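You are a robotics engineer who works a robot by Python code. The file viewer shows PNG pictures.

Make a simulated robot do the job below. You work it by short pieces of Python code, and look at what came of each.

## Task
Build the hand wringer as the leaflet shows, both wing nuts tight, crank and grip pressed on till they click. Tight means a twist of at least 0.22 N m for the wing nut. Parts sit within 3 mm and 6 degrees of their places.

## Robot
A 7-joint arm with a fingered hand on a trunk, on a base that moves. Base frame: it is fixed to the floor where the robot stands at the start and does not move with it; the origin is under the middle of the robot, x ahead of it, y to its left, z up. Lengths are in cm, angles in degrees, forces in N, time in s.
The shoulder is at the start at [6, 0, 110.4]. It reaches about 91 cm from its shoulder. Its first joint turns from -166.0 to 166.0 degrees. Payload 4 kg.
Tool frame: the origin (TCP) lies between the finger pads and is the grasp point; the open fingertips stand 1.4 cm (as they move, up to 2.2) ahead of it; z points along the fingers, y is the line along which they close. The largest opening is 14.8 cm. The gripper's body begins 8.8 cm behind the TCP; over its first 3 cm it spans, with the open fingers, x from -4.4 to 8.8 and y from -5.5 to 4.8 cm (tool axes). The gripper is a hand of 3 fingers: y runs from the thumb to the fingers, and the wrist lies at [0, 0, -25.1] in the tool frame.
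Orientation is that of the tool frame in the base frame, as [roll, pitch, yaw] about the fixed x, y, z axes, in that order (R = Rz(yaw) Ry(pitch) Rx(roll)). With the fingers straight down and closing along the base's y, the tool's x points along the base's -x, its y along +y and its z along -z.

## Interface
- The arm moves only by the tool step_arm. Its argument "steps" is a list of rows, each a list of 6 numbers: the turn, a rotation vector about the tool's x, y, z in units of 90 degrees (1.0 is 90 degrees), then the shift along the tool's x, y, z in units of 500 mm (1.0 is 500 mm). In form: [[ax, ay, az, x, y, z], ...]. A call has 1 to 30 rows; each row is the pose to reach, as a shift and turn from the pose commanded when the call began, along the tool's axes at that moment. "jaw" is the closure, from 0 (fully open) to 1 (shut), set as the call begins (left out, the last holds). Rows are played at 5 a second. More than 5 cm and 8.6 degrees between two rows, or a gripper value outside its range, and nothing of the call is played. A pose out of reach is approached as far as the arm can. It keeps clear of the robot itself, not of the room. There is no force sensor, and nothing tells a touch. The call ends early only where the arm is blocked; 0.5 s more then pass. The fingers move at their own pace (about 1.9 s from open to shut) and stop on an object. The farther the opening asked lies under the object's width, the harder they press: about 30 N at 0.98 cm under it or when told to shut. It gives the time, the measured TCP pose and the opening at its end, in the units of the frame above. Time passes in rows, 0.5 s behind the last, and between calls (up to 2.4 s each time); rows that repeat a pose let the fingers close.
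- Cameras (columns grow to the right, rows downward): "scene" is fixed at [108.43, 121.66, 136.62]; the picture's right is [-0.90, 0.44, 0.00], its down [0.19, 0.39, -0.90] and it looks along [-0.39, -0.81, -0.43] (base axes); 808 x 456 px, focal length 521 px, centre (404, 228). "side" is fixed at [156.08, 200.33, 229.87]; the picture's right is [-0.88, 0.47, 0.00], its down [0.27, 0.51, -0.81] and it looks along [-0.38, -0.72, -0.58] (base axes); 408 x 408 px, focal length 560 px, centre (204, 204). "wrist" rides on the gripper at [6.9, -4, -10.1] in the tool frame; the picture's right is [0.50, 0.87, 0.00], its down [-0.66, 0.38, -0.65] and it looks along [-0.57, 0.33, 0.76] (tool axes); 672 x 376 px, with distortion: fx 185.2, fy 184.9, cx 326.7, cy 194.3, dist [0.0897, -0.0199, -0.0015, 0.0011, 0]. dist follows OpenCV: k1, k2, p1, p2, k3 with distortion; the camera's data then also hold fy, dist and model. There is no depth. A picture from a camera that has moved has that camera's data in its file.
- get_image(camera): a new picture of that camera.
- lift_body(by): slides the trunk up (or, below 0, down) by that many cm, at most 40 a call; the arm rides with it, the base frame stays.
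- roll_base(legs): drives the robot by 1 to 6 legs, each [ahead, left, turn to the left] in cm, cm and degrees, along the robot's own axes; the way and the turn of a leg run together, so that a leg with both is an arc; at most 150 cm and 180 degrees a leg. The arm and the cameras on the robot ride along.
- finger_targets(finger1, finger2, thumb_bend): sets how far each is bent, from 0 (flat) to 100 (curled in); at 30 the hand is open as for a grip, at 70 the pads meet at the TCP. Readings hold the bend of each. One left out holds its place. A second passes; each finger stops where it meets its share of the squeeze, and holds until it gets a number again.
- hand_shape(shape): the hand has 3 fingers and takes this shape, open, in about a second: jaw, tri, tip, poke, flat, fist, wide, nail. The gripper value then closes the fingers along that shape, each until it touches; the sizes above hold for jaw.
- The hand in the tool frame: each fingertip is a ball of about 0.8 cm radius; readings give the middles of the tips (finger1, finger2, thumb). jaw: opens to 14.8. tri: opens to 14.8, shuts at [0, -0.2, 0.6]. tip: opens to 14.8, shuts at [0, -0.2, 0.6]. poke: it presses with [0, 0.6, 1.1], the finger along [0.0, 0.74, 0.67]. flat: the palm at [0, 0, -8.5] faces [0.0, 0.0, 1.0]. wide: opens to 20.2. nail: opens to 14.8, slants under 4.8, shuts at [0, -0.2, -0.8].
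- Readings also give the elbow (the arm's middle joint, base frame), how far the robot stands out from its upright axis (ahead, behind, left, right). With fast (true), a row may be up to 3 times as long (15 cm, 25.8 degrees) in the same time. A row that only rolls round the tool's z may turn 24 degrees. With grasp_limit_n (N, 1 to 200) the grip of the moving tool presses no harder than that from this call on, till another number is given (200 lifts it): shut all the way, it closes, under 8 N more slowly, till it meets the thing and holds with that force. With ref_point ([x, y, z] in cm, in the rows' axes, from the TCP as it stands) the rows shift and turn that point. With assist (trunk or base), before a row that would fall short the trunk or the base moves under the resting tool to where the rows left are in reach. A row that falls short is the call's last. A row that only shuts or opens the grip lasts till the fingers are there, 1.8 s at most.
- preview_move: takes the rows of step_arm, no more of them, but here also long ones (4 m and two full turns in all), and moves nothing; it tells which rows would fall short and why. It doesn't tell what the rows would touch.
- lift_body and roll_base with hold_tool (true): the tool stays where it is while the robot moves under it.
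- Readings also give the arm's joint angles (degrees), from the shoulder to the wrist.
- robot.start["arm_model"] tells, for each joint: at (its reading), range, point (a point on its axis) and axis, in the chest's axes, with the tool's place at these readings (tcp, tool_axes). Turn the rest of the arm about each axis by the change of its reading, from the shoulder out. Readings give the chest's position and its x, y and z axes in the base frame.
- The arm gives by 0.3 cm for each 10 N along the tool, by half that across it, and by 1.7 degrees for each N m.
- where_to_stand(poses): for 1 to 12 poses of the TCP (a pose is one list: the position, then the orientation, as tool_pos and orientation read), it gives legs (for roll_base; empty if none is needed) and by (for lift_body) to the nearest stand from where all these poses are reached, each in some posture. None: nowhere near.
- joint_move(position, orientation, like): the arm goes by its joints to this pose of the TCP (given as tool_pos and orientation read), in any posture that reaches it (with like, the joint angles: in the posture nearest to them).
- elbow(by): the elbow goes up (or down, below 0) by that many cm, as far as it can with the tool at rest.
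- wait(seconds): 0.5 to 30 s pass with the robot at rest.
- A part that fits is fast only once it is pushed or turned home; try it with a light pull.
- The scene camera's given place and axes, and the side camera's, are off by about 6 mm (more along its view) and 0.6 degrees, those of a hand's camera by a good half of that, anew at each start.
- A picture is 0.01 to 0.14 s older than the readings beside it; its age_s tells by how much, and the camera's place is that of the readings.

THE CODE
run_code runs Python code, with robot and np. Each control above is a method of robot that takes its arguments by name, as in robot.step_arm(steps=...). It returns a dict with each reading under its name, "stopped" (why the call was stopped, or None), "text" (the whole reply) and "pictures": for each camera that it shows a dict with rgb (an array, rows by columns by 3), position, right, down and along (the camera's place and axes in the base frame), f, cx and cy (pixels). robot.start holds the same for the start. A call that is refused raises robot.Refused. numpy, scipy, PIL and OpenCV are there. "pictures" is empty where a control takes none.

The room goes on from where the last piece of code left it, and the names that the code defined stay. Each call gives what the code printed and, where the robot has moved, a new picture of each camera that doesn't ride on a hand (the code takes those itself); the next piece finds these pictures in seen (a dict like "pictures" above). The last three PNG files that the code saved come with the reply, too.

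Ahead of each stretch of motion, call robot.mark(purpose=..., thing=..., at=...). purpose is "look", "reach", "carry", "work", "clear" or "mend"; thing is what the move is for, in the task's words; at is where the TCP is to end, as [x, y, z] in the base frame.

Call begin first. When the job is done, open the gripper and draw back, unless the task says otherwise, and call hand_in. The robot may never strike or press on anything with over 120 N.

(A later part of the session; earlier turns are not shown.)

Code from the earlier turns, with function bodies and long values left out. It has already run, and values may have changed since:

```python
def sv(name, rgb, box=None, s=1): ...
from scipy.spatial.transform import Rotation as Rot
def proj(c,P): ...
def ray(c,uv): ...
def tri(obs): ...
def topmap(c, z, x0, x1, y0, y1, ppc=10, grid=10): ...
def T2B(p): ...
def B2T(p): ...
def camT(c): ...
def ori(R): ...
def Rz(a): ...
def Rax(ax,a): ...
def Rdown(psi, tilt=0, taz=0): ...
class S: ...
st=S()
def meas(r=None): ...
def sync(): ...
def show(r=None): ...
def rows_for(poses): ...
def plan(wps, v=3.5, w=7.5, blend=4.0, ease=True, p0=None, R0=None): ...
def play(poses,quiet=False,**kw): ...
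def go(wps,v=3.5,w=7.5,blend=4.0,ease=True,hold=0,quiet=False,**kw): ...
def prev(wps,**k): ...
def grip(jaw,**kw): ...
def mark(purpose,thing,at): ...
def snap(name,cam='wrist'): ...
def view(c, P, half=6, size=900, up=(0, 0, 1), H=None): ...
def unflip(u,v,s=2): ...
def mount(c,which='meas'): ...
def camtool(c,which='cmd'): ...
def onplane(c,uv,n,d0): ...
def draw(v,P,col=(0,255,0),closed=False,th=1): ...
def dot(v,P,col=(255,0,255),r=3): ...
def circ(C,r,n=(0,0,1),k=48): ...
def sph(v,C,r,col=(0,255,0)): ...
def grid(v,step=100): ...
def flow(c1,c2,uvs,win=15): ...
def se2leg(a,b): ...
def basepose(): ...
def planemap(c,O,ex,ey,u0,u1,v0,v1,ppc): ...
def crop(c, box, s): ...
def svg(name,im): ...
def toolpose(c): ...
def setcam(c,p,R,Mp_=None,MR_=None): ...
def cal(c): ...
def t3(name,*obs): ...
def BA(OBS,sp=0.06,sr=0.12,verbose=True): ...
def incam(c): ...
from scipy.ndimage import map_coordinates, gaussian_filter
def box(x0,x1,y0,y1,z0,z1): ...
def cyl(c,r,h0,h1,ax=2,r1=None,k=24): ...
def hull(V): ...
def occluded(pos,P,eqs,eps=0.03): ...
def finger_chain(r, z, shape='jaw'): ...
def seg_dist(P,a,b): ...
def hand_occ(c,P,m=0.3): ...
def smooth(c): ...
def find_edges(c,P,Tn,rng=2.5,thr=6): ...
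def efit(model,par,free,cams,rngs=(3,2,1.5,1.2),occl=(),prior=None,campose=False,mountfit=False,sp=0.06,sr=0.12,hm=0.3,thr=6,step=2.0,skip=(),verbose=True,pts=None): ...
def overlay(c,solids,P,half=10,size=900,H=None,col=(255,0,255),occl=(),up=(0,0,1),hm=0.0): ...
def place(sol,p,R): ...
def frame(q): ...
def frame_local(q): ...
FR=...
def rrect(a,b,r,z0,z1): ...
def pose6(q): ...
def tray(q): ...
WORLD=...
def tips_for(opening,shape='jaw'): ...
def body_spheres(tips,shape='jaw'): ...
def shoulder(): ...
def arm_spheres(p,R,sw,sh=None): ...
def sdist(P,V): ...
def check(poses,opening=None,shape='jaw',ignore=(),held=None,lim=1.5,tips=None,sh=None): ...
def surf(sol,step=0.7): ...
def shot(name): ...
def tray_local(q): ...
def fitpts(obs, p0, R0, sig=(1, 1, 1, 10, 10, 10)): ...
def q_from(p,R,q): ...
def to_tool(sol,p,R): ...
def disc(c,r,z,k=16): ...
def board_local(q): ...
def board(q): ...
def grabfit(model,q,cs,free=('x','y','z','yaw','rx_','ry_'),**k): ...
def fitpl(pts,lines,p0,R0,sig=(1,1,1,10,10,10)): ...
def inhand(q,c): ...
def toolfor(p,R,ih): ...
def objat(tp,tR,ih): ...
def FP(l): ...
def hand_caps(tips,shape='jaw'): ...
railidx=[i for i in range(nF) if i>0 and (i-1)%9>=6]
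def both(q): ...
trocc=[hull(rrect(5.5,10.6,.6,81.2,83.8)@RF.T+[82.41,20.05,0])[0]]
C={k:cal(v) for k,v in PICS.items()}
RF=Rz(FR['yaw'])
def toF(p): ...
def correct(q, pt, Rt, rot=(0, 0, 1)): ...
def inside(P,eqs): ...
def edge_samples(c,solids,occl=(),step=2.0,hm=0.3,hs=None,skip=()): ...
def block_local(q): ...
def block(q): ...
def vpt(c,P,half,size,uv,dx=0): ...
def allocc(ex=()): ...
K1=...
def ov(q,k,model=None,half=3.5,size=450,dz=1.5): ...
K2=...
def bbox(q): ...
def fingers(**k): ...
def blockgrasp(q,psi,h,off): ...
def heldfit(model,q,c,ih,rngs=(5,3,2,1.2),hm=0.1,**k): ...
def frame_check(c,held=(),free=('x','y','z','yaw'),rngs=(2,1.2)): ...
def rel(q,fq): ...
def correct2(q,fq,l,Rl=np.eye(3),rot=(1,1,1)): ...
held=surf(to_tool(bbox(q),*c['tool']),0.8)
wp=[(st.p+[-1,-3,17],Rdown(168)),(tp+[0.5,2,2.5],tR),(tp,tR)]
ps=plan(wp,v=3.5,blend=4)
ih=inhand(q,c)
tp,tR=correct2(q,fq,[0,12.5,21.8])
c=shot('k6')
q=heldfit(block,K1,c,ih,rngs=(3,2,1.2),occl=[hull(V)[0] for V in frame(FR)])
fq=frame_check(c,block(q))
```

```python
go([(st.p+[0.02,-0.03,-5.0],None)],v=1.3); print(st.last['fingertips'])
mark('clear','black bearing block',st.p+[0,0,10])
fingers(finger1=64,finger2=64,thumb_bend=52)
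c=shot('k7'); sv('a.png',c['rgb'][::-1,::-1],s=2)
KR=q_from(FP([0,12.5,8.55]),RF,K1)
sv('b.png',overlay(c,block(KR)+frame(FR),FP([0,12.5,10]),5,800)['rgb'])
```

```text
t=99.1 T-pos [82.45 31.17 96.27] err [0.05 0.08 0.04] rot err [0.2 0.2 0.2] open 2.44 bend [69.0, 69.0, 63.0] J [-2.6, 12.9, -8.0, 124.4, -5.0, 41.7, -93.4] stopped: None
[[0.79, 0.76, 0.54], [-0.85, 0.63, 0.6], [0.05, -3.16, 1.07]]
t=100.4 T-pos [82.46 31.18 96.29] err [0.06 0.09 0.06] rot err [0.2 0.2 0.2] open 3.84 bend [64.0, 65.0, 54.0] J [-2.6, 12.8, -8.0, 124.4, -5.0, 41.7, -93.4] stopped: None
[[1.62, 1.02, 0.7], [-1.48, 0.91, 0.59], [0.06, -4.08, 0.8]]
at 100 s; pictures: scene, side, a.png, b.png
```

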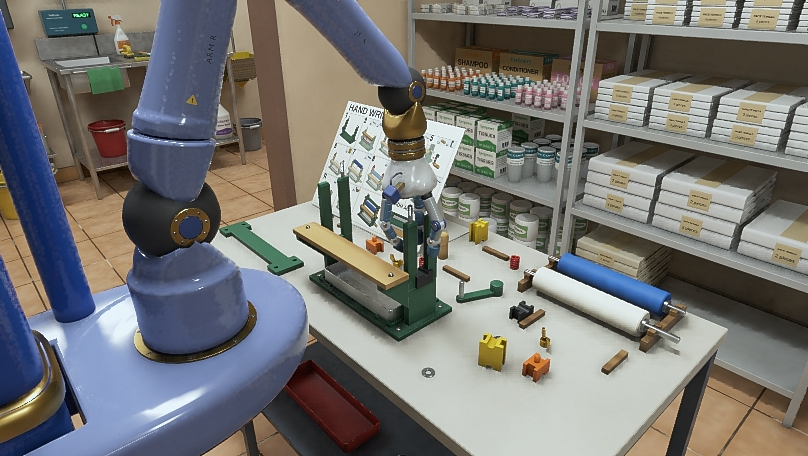

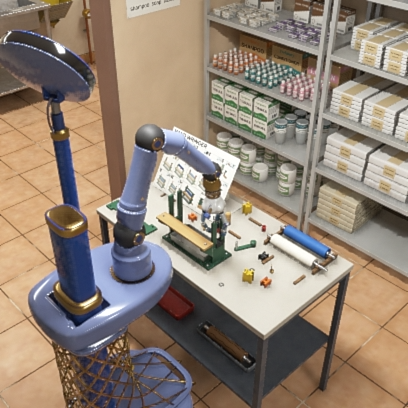

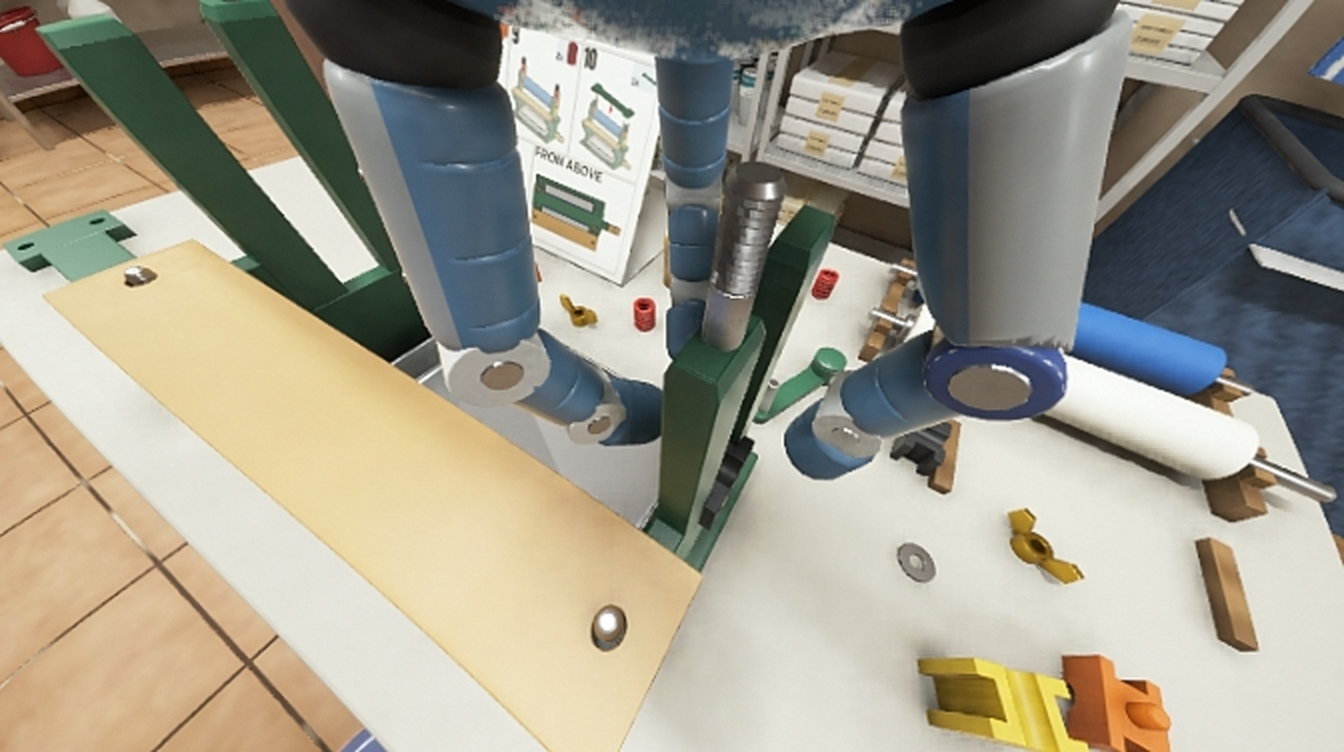

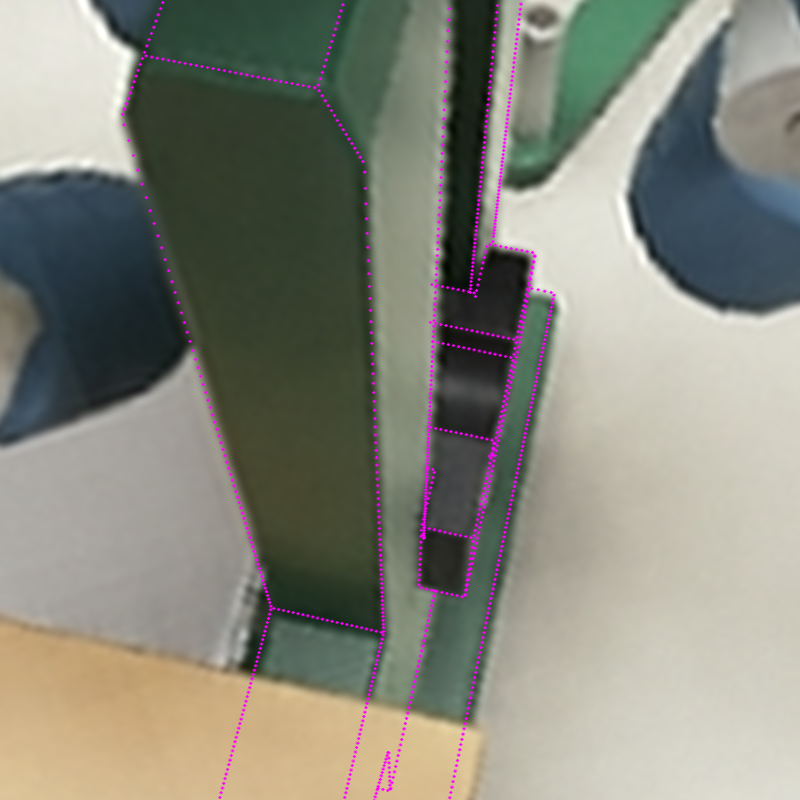

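```python
WORLD['in_kR']=bbox(KR)
gp,gR=blockgrasp(K2,K2['yaw'],1.9,1.5)
mark('reach','black bearing block',gp)
wp=[(st.p+[0,0,11],None),([75,39,105],Rdown(120)),([69,44.5,96],Rdown(50)),(gp+[0,0.1,5.5],gR)]
ps=plan(wp,v=4,w=8.2,blend=3); check(ps,lim=1.5); check(plan([(gp,gR)],p0=ps[-1][0],R0=gR),ignore=['table']); prev(wp+[(gp,gR)]); print(len(ps))
```

```text
clearance: frame-f2distal 0.85 at [82.4 31.1 98.2]
clearance: sticks-f1distal -0.05 at [67.5 45.4 82.5]; blk2-f2distal 0.28 at [67.5 45.4 82.5]
would fall short: row 29, 30 (row 29: joint 7 at its end (1 is at the shoulder); short by 0.5 cm and 73.0 degrees; another posture of the arm reaches the last pose; with assist the robot looks for a place from which the rows are in reach)
fingertips at the last pose, as now bent (base frame): [[51.9, 61.8, 82.0], [54.9, 62.4, 82.0], [54.6, 57.2, 81.9]]
27
at 100 s; pictures: scene, side
```

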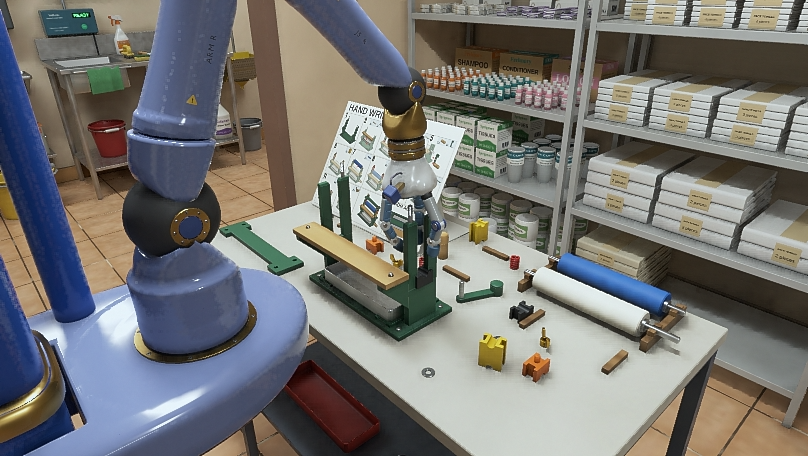

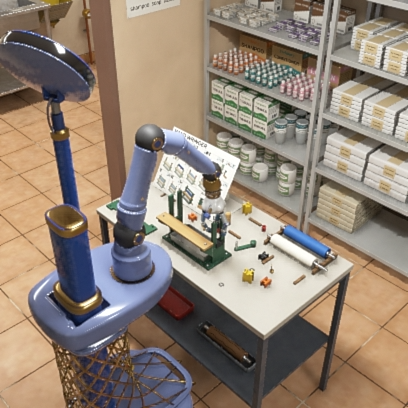

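```python
def rows_for(poses):
    rows=[]; pr=np.zeros(3)
    for p,R in poses:
        rv=np.degrees(Rot.from_matrix(st.R.T@R).as_rotvec()); n=np.linalg.norm(rv)
        if n>1e-6:
            alt=rv-rv/n*360
            if np.linalg.norm(alt-pr)<np.linalg.norm(rv-pr): rv=alt
        pr=rv; sh=st.R.T@(np.array(p)-st.p)/50
        rows.append([float(v) for v in np.r_[rv/90,sh]])
    return rows
def prev(wps,**k):
    ps=plan(wps,**k)
    if len(ps)>30: ps=[ps[int(i)] for i in np.linspace(0,len(ps)-1,30)]
    t=robot.preview_move(steps=rows_for(ps))['text'].split('\nfingertips')[0]; print(t); return t.startswith('every row')
if prev(wp+[(gp,gR)]):
    play(ps); print(st.last['fingertips'])
    c=shot('k8'); sv('a.png',c['rgb'][::-1,::-1],s=2)
    q=efit(block,K2,['x','y','yaw'],[c],rngs=(2.5,1.5,1),step=1,thr=3)
```

```text
every row is in reach
t=106.3 T-pos [67.58 45.58 87.99] err [ 0.07  0.09 -0.01] rot err [ 0.1 -0.  -0. ] open 3.89 bend [64.0, 64.0, 52.0] J [-2.8, 53.4, -38.5, 82.4, 36.5, 57.0, 47.4] stopped: None
[[1.62, 1.02, 0.7], [-1.72, 0.99, 0.59], [0.04, -4.21, 0.64]]
x=67.521(0.01) y=43.860(0.01) yaw=-2.133(0.37)
   k8 277 med|e|=0.27
at 106 s; pictures: scene, side, a.png
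```

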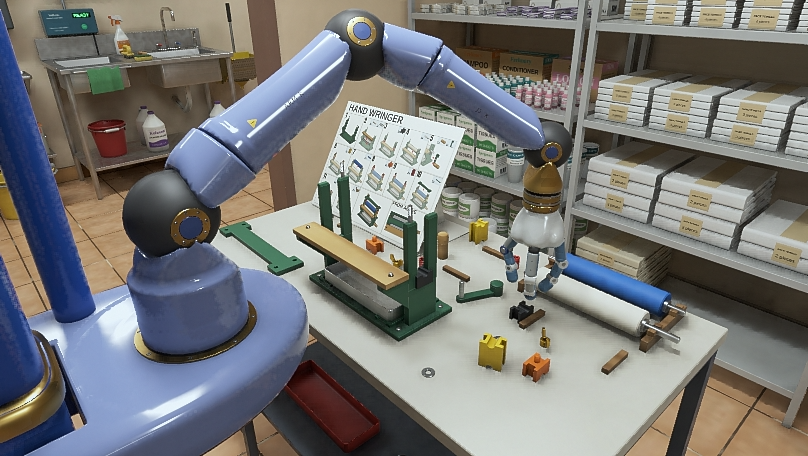

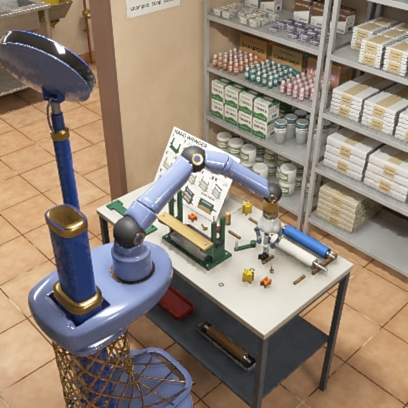

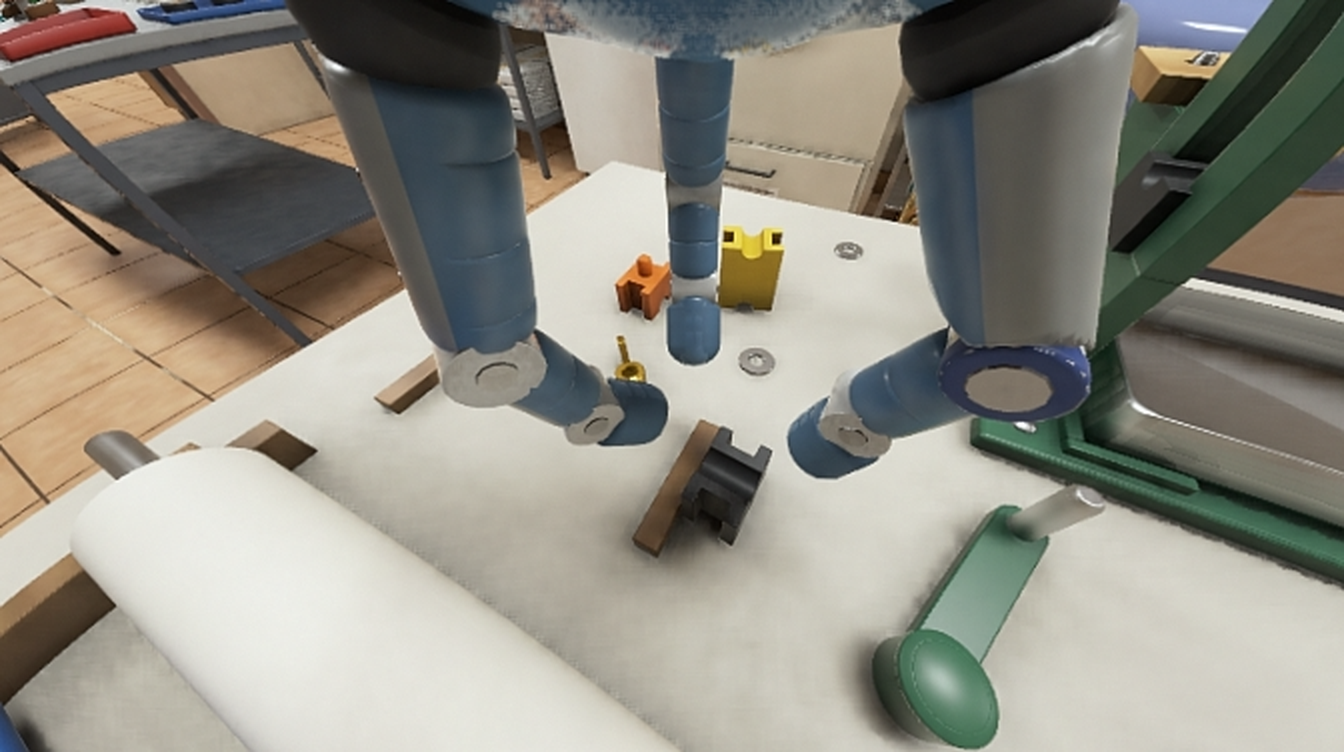

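```python
K2.update(x=67.49,y=43.87)
gp,gR=blockgrasp(K2,K2['yaw'],1.9,1.42); gp-=[0.05,0.05,0]
go([(gp,gR)],v=1.8)
fingers(finger1=70,finger2=70,thumb_bend=66)
c=shot('k9'); ih=inhand(K2,c)
mark('carry','black bearing block',FP([0,-11.2,16.3]))
del WORLD['blk2']
go([(st.p+[0,0,5],None)],v=2.0); print(st.last['fingertips'])
c=shot('k10'); q=heldfit(block,K2,c,ih); ih=inhand(q,c); print(ih[0])
sv('a.png',overlay(c,block(q),st.p,4,800)['rgb'])
```

```text
t=107.6 T-pos [67.49 45.33 82.49] err [-0.    0.1  -0.01] rot err [ 0.1 -0.1  0.1] open 3.89 bend [64.0, 64.0, 52.0] J [-1.3, 58.5, -35.4, 82.5, 38.9, 51.6, 46.1] stopped: None
t=108.8 T-pos [67.61 45.29 82.62] err [0.12 0.05 0.12] rot err [ 0.  -0.   0.3] open 2.45 bend [67.0, 67.0, 61.0] J [-1.4, 58.4, -35.4, 82.6, 38.8, 51.6, 46.1] stopped: None
[[1.1, 0.54, 0.66], [-1.12, 0.68, 0.71], [-0.02, -3.14, 0.96]]
t=110.1 T-pos [67.65 45.35 87.61] err [0.16 0.11 0.11] rot err [ 0.  -0.   0.3] open 2.44 bend [67.0, 66.0, 61.0] J [-2.6, 53.3, -37.7, 82.8, 36.0, 56.2, 47.7] stopped: None
[[1.03, 0.65, 0.72], [-1.05, 0.6, 0.82], [-0.02, -3.14, 0.96]]
x=67.453(0.03) y=44.046(0.02) z=85.005(0.04) yaw=0.524(0.40) rx_=3.092(0.63) ry_=0.769(0.73)
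   k10 297 med|e|=0.25 
[ 0.04  -1.318  2.667]
at 110 s; pictures: scene, side, a.png
```

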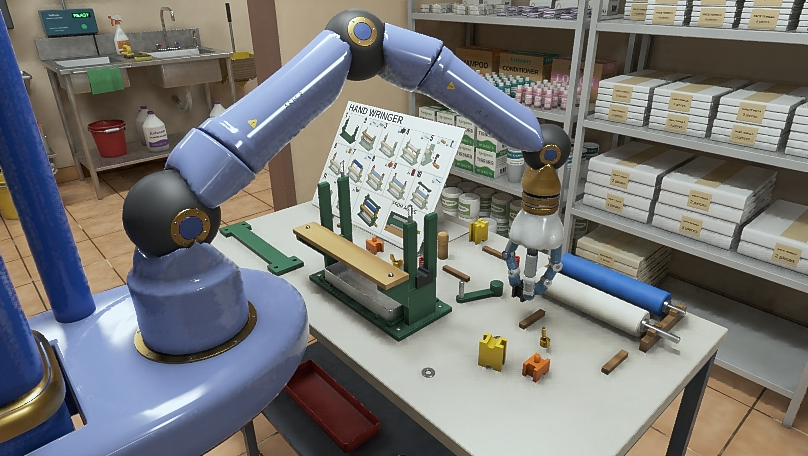

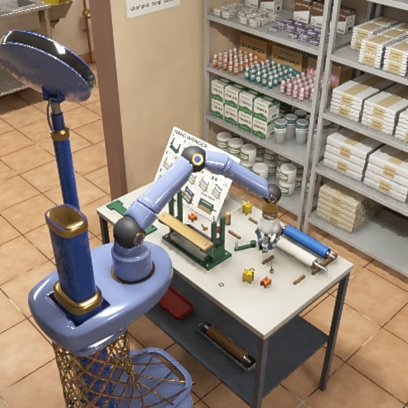

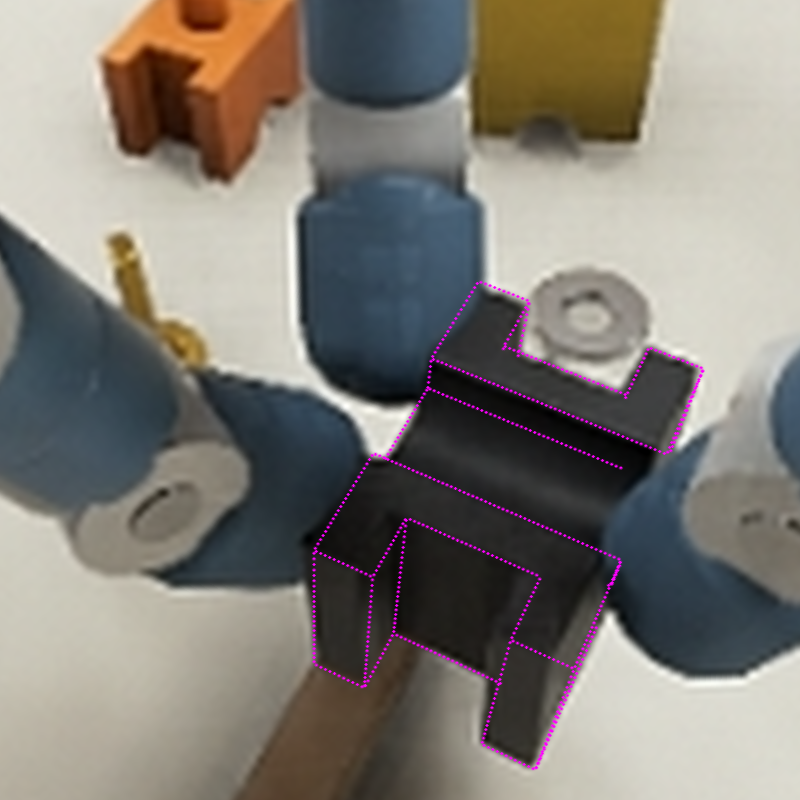

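```python
def carry_block(q,c,ih,sy,via,name,v=3.7):
    held=surf(to_tool(bbox(q),*c['tool']),0.8)
    Rl=RF if (pose6(q)[1][:,0]@RF[:,0])>0 else RF@Rz(180)
    tp,tR=toolfor(FP([0,sy*12.5,24.6]),Rl,ih)
    wp=[(p,R if R is not None else tR) for p,R in via]+[(tp+[0,0,2.2],tR),(tp,tR)]
    ps=plan(wp,v=v,blend=5); check(ps,held=held,lim=1.5)
    if not prev(wp): return
    play(ps); print(st.last['fingertips'])
    c=shot(name); q=heldfit(block,q,c,ih,rngs=(4,3,2,1.2)); ih=inhand(q,c); fq=frame_check(c,block(q)); print(rel(q,fq))
    sv('a.png',overlay(c,block(q)+frame(fq),FP([0,sy*12.5,24]),6,900)['rgb'])
    return q,c,ih,fq
q,c,ih,fq=carry_block(q,c,ih,-1,[([69,36,101],None),([76,16,109.5],None)],'k11')
```

```text
clearance: frame-held 0.63 at [ 82.6   9.  107.2]
every row is in reach
t=113.7 T-pos [ 82.74   9.01 107.1 ] err [ 0.14  0.04 -0.12] rot err [0.2 0.1 0.3] open 2.43 bend [68.0, 67.0, 61.0] J [-63.7, 11.6, -45.2, 107.5, 12.3, 64.5, 105.1] stopped: None
[[0.99, 0.57, 0.77], [-1.05, 0.6, 0.82], [-0.02, -3.14, 0.96]]
x=82.721(0.03) y=7.627(0.02) z=104.507(0.06) yaw=0.667(0.43) rx_=2.321(0.56) ry_=-1.145(0.78)
   k11 216 med|e|=0.24 
x=82.371(0.01) y=20.012(0.01) z=80.063(0.02) yaw=0.533(0.03)
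   k11 778 med|e|=0.30 
(array([  0.235, -12.388,  24.444]), array([ 2.321, -1.145,  0.134]))
at 114 s; pictures: scene, side, a.png
```

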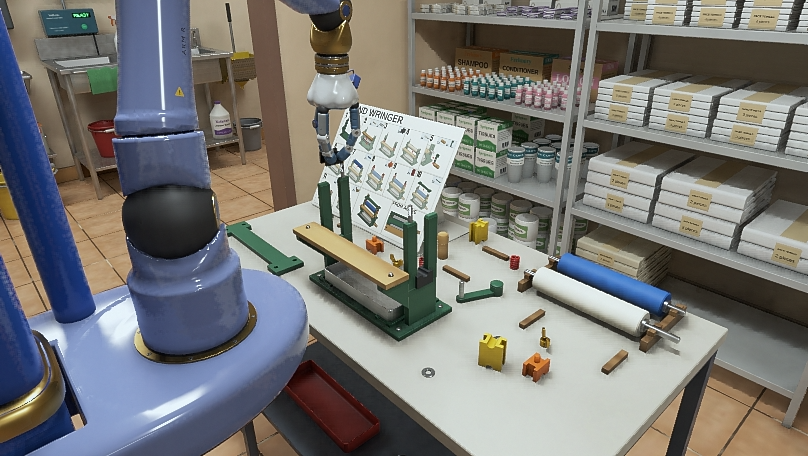

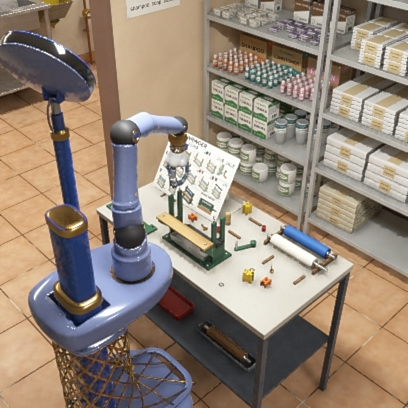

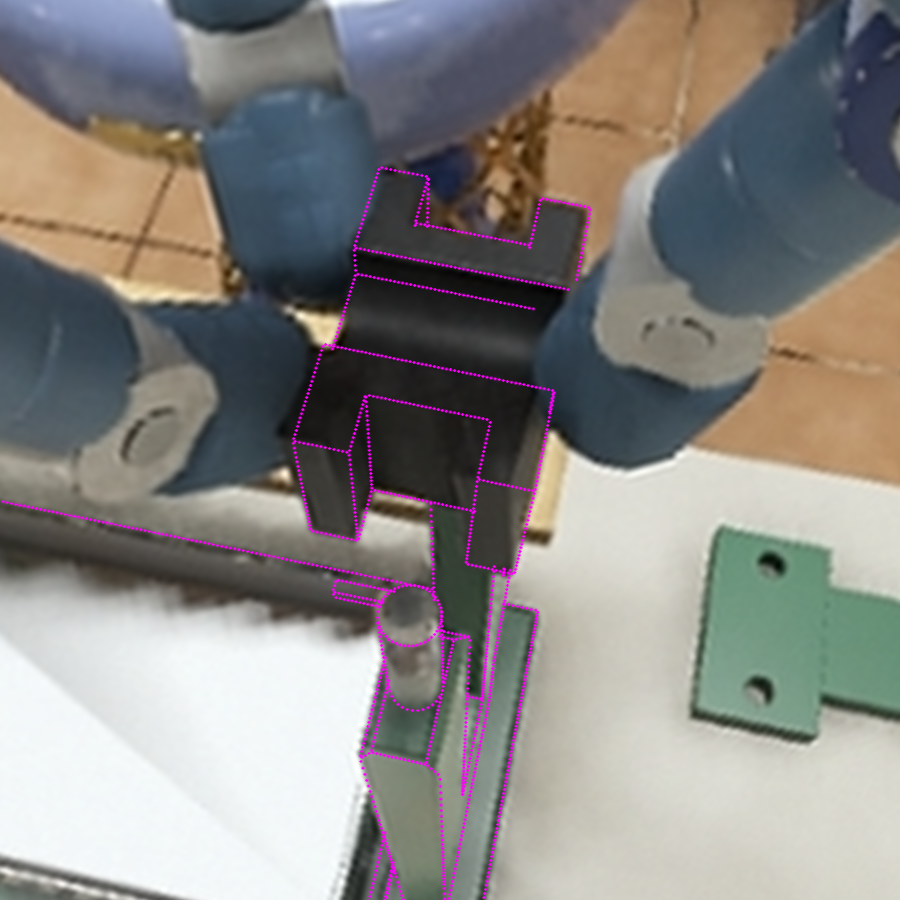

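```python
v=view(c,pose6(q)[0]+[0,0,1.3],2.8,1000); im=(np.clip(v['rgb']/140.,0,1)**0.7*255).astype(np.uint8); svg('a.png',im); vK=v
```

```text
at 114 s; pictures: a.png
```

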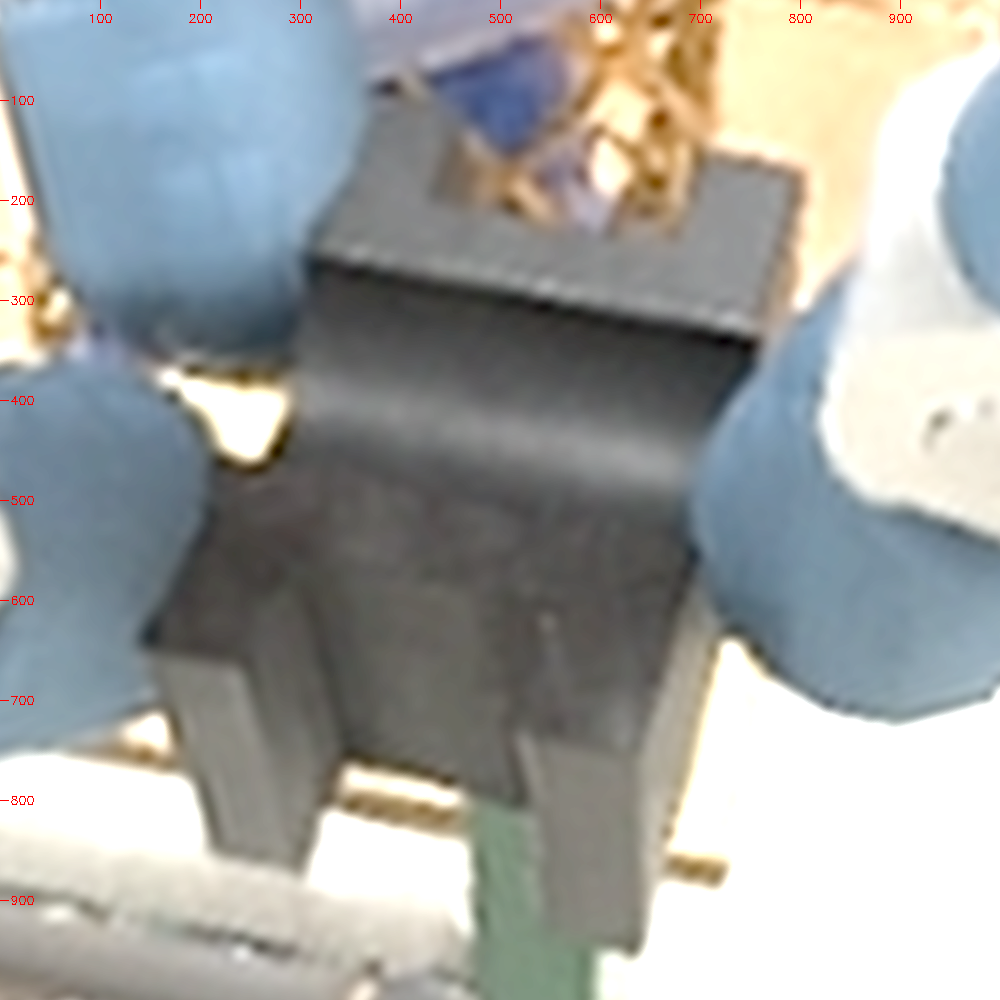

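```python
L_,W_,cw_,H_,g_=1.89,1.28,.68,2.4,.67
obs=[((-L_,W_,H_),(140,642)),((-L_,cw_,H_),(243,662)),((-L_,-cw_,H_),(515,728)),((-L_,-W_,H_),(637,755)),((-L_,W_,0),(213,852)),((-L_,cw_,0),(300,872)),((-L_,-W_,0),(640,955)),((L_,-W_,H_),(803,170)),((g_,W_,H_),(303,255)),((g_,-W_,H_),(757,342))]
def v2c(v,uv): return proj(v['src'],v['position']+10*ray(v,uv))
p,R=fitpl([(c,l,v2c(vK,uv)) for l,uv in obs],[],*pose6(q)); q=q_from(p,R,q); print(rel(q,fq))
def bright(c):
    d=dict(c); d['_sm']=gaussian_filter((np.asarray(c['rgb'],float)/255)**0.6*400,(0.6,0.6,0)); return d
q=grabfit(block,q,[bright(c)],rngs=(1.5,1),step=1,thr=4,hm=0.1); print(rel(q,fq)); ih=inhand(q,c)
sv('a.png',overlay(c,block(q)+frame(fq),FP([0,-12.5,25]),4,900)['rgb'])
```

```text
resid [ 0.3  0.3 -0.4 -0.4 -0.   0.1  0.1 -0.   0.2  0.2 -0.5 -0.3  0.2 -0.  -0.  -0.2  0.1  0.2  0.1  0.2]
(array([  0.266, -12.452,  24.302]), array([-3.087,  0.077, -3.331]))
x=82.734(0.03) y=7.547(0.01) z=104.454(0.04) yaw=-2.505(0.26) rx_=-2.836(0.35) ry_=-0.863(0.43)
   k11 376 med|e|=0.24 
(array([  0.247, -12.468,  24.39 ]), array([-2.836, -0.863, -3.038]))
at 114 s; pictures: a.png
```

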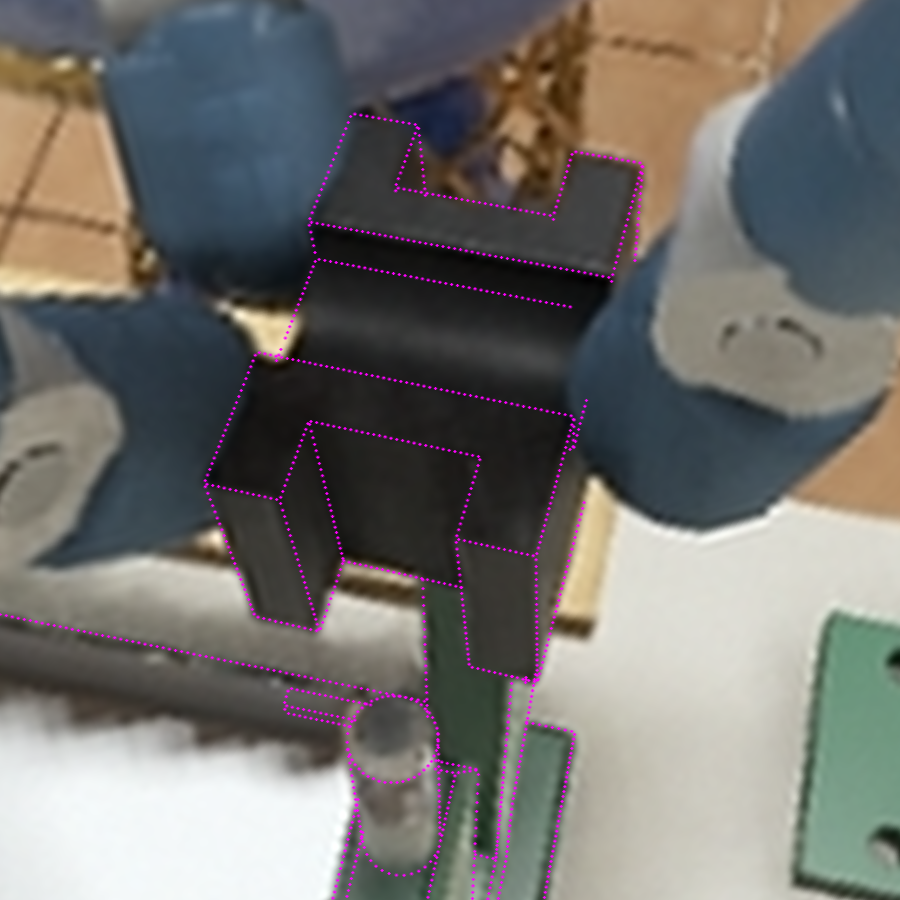

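```python
def insert(q,fq,sy,zend,maxerr=0.3):
    Rl=np.eye(3) if (pose6(q)[1][:,0]@RF[:,0])>0 else Rz(180)
    tp,tR=correct2(q,fq,[0,sy*12.5,21.8],Rl)
    go([(tp+[0,0,1.7],tR),(tp,tR),(tp+[0,0,-2.0],tR)],v=0.8,blend=0,ease=False); print(st.last['fingertips'])
    if meas()[0][2]-st.p[2]>maxerr or st.last['stopped']: print('RESISTANCE'); return False
    e=meas()[0]-st.p
    go([([tp[0],tp[1],zend(tp[2]-21.8)],None)],v=1.3); print(st.last['fingertips'])
    return True
ok=insert(q,fq,-1,lambda z0:96.2)
c=shot('k12'); q=heldfit(block,q,bright(c),ih,rngs=(3,2,1.2),occl=[hull(V)[0] for V in frame(FR)]); print(rel(q,FR))
sv('a.png',overlay(c,block(q)+frame(FR),FP([0,-12.5,17]),6,900)['rgb'])
```

```text
t=115.3 T-pos [ 82.6    8.81 102.8 ] err [0.28 0.02 0.1 ] rot err [0.  0.4 0.2] open 2.43 bend [68.0, 67.0, 61.0] J [-63.0, 15.6, -43.3, 111.4, 12.8, 57.4, 102.3] stopped: None
[[0.99, 0.57, 0.77], [-1.05, 0.6, 0.82], [-0.02, -3.14, 0.96]]
t=117.2 T-pos [82.32  8.93 96.28] err [-0.    0.14  0.08] rot err [0.  0.3 0.2] open 2.43 bend [68.0, 67.0, 61.0] J [-60.3, 23.0, -41.5, 116.1, 20.6, 47.8, 95.4] stopped: None
[[0.96, 0.6, 0.75], [-1.06, 0.5, 0.79], [-0.02, -3.14, 0.96]]
x=82.419(0.05) y=7.526(0.02) z=93.539(0.06) yaw=0.297(0.34) rx_=-0.135(0.44) ry_=-0.694(0.81)
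   k12 178 med|e|=0.20 
(array([ -0.143, -12.49 ,  13.509]), array([-0.135, -0.694, -0.353]))
at 117 s; pictures: scene, side, a.png
```

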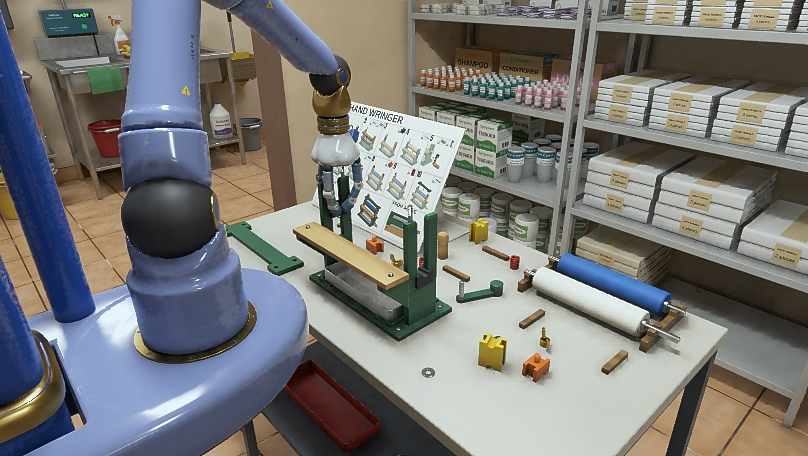

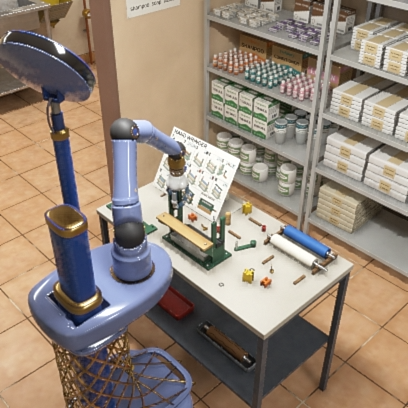

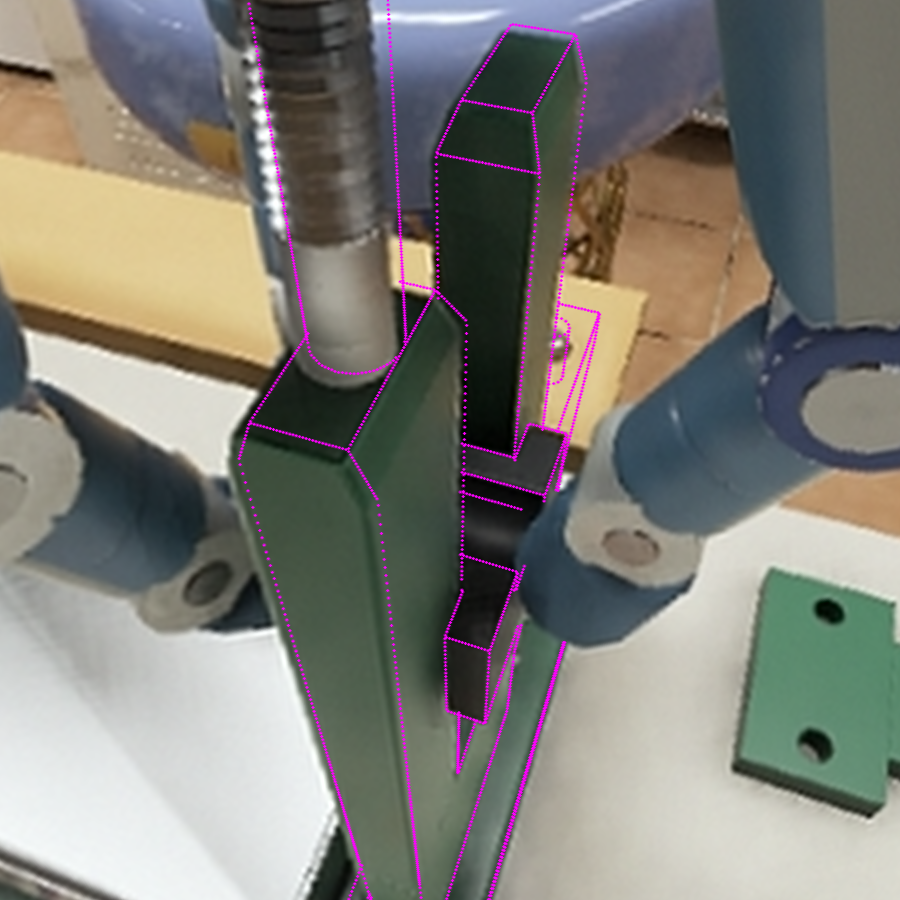

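```python
mark('clear','black bearing block',st.p+[0,0,10])
grip(0.66); print(st.last['fingertips'])
c=shot('k13'); KL=q_from(FP([0,-12.5,8.55]),RF,K1); WORLD['in_kL']=bbox(KL)
sv('a.png',overlay(c,block(KL)+frame(FR),FP([0,-12.5,10]),5,600)['rgb'])
sv('b.png',np.concatenate([view(C[k],[57.6,65,83],4,500)['rgb'] for k in ('k7','k8','b2r')],1))
sv('c.png',np.concatenate([view(C[k],[57.6,39,83],4,500)['rgb'] for k in ('h1','h2','b2r')],1))
```

```text
t=117.8 T-pos [82.32  8.88 96.2 ] err [-0.01  0.09  0.  ] rot err [0.  0.4 0.2] open 1.43 bend [67.0, 66.0, 60.0] J [-60.3, 23.0, -41.5, 116.1, 20.6, 47.8, 95.4] stopped: None
[[0.89, 0.67, 0.68], [-1.17, 0.6, 0.76], [-0.06, -3.34, 0.95]]
at 118 s; pictures: scene, side, a.png, b.png, c.png
```

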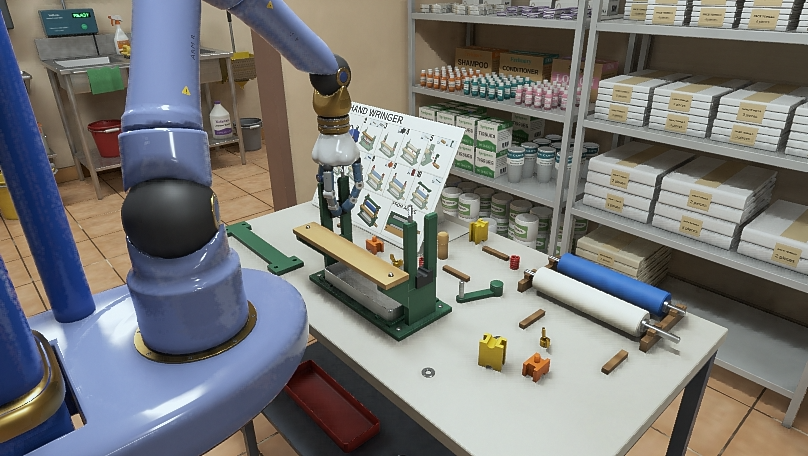

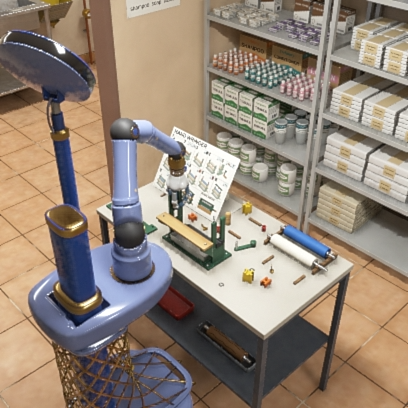

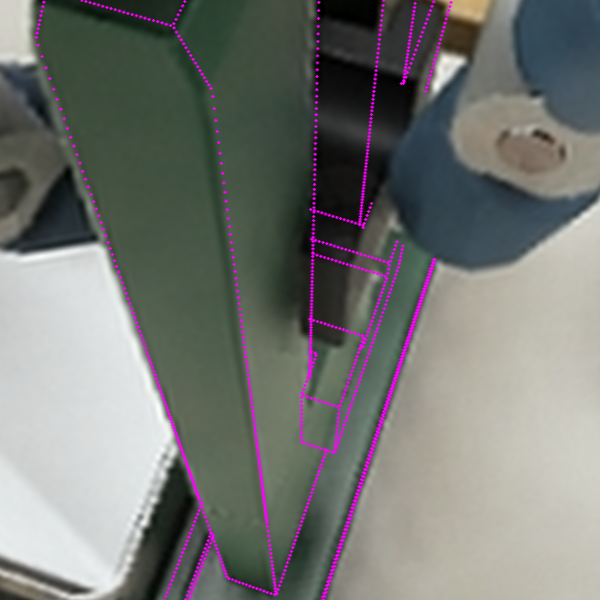

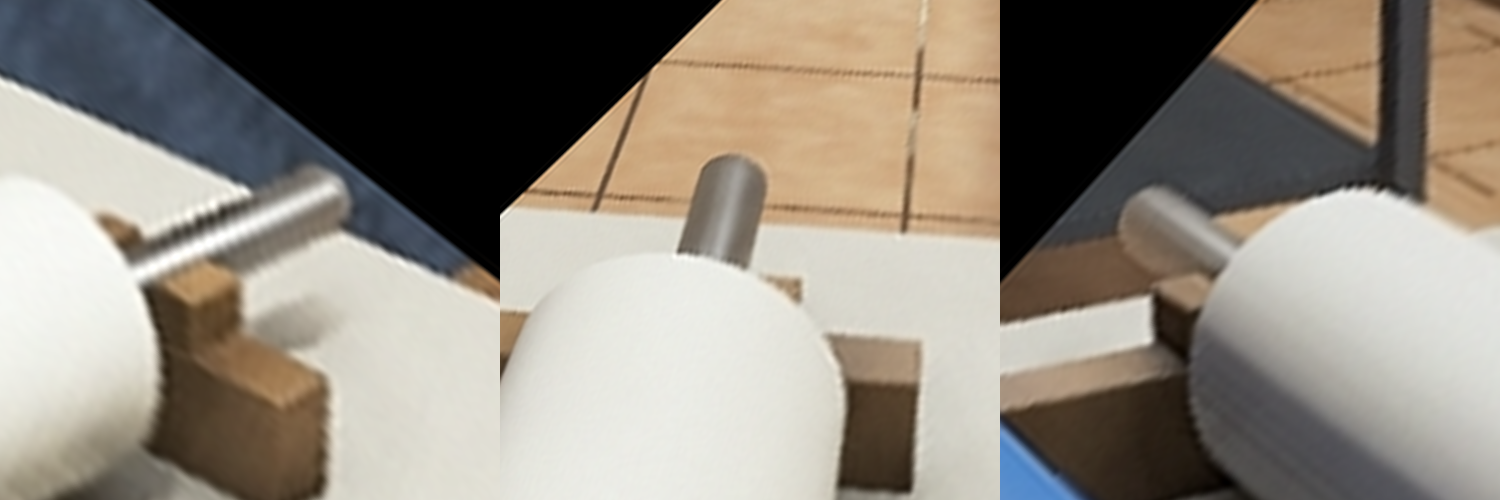

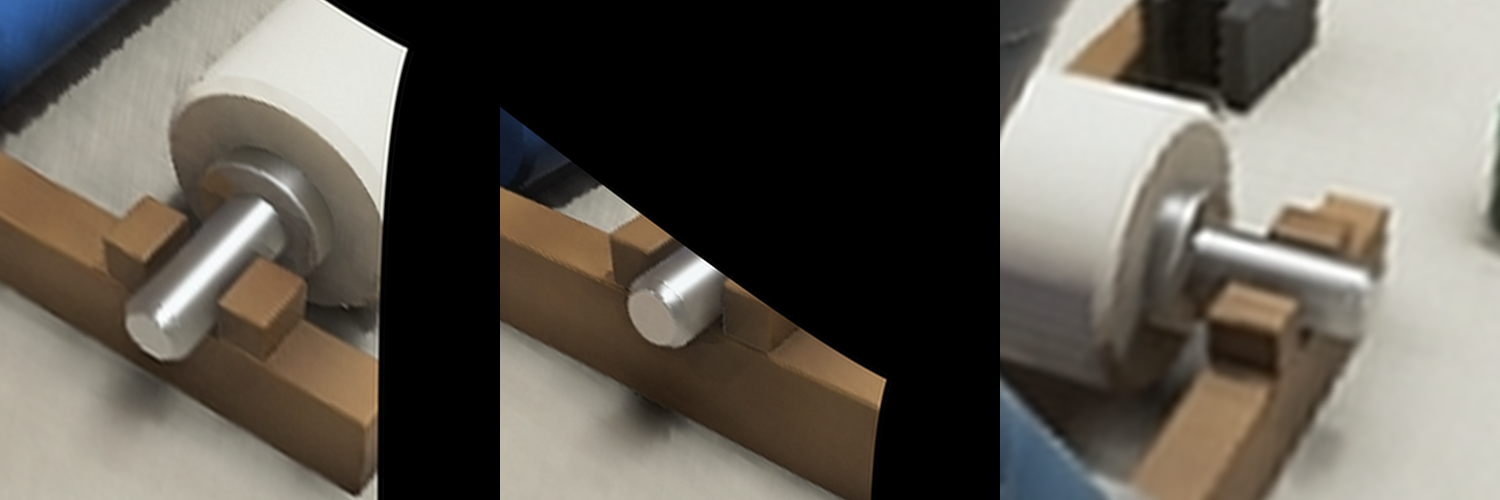

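```python
print(st.last['text'])
c=shot('k14'); sv('a.png',c['rgb'][::-1,::-1],s=2)
sv('b.png',overlay(c,block(KL)+frame(FR),FP([0,-12.5,10]),5,600)['rgb'])
def roller_local(q):
    r,b,cb=q['r'],q['b'],q['cb']; ch=0.25
    body=np.r_[cyl((0,0),r,-b+ch,b-ch,ax=1,k=32),cyl((0,0),r-ch,-b,b,ax=1,k=32)]
    sh=np.r_[cyl((0,0),q['sr'],-q['s0']+.12,q['s1']-.12,ax=1,k=16),cyl((0,0),q['sr']-.12,-q['s0'],q['s1'],ax=1,k=16)]
    return [body,cyl((0,0),q['cr'],-cb,-b,ax=1),cyl((0,0),q['cr'],b,cb,ax=1),sh]
def roller(q): return place(roller_local(q),*pose6(q))
WR=dict(x=57.5,y=51.2,z=83.0,yaw=0.7,r=2.5,b=10.5,cb=11.0,cr=1.15,sr=0.55,s0=14.2,s1=17.3)
def ov2(q,k,model,P,half=5,size=450): return overlay(C[k],model(q),P,half,size)['rgb']
sv('c.png',np.concatenate([np.concatenate([ov2(WR,k,roller,[57.6,39,83]) for k in ('h1','b1','b2r')],1),np.concatenate([ov2(WR,k,roller,[57.6,65,83]) for k in ('k7','k1','f2')],1)]))
```

```text
clock: 117.8
tool_pos: [77.32, 29.61, 96.2]
orientation: [-179.9, -0.3, -163.6]
opening: 1.43
shape: wide
bend: [67.0, 66.0, 60.0]
fingertips: [[0.89, 0.67, 0.68], [-1.17, 0.6, 0.76], [-0.06, -3.34, 0.95]]
joint angles: [-60.3, 23.0, -41.5, 116.1, 20.6, 47.8, 95.4]
elbow: [101.6, 40.74, 140.36]
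joints allow a turn about the tool's z of: [110.0, -340.0]
trunk travel left (down, up): [-53.9, 5.1]
robot x, y, heading: [113.42, 56.89, -165.3]
stands out: [51.3, 34.2, 34.2, 29.6]
chest position: [113.6, 56.81, 110.34]
chest axes: [[-0.9671, -0.2544, 0.0], [0.2544, -0.9671, -0.0001], [0.0, -0.0001, 1.0]]
at 118 s; pictures: a.png, b.png, c.png
```

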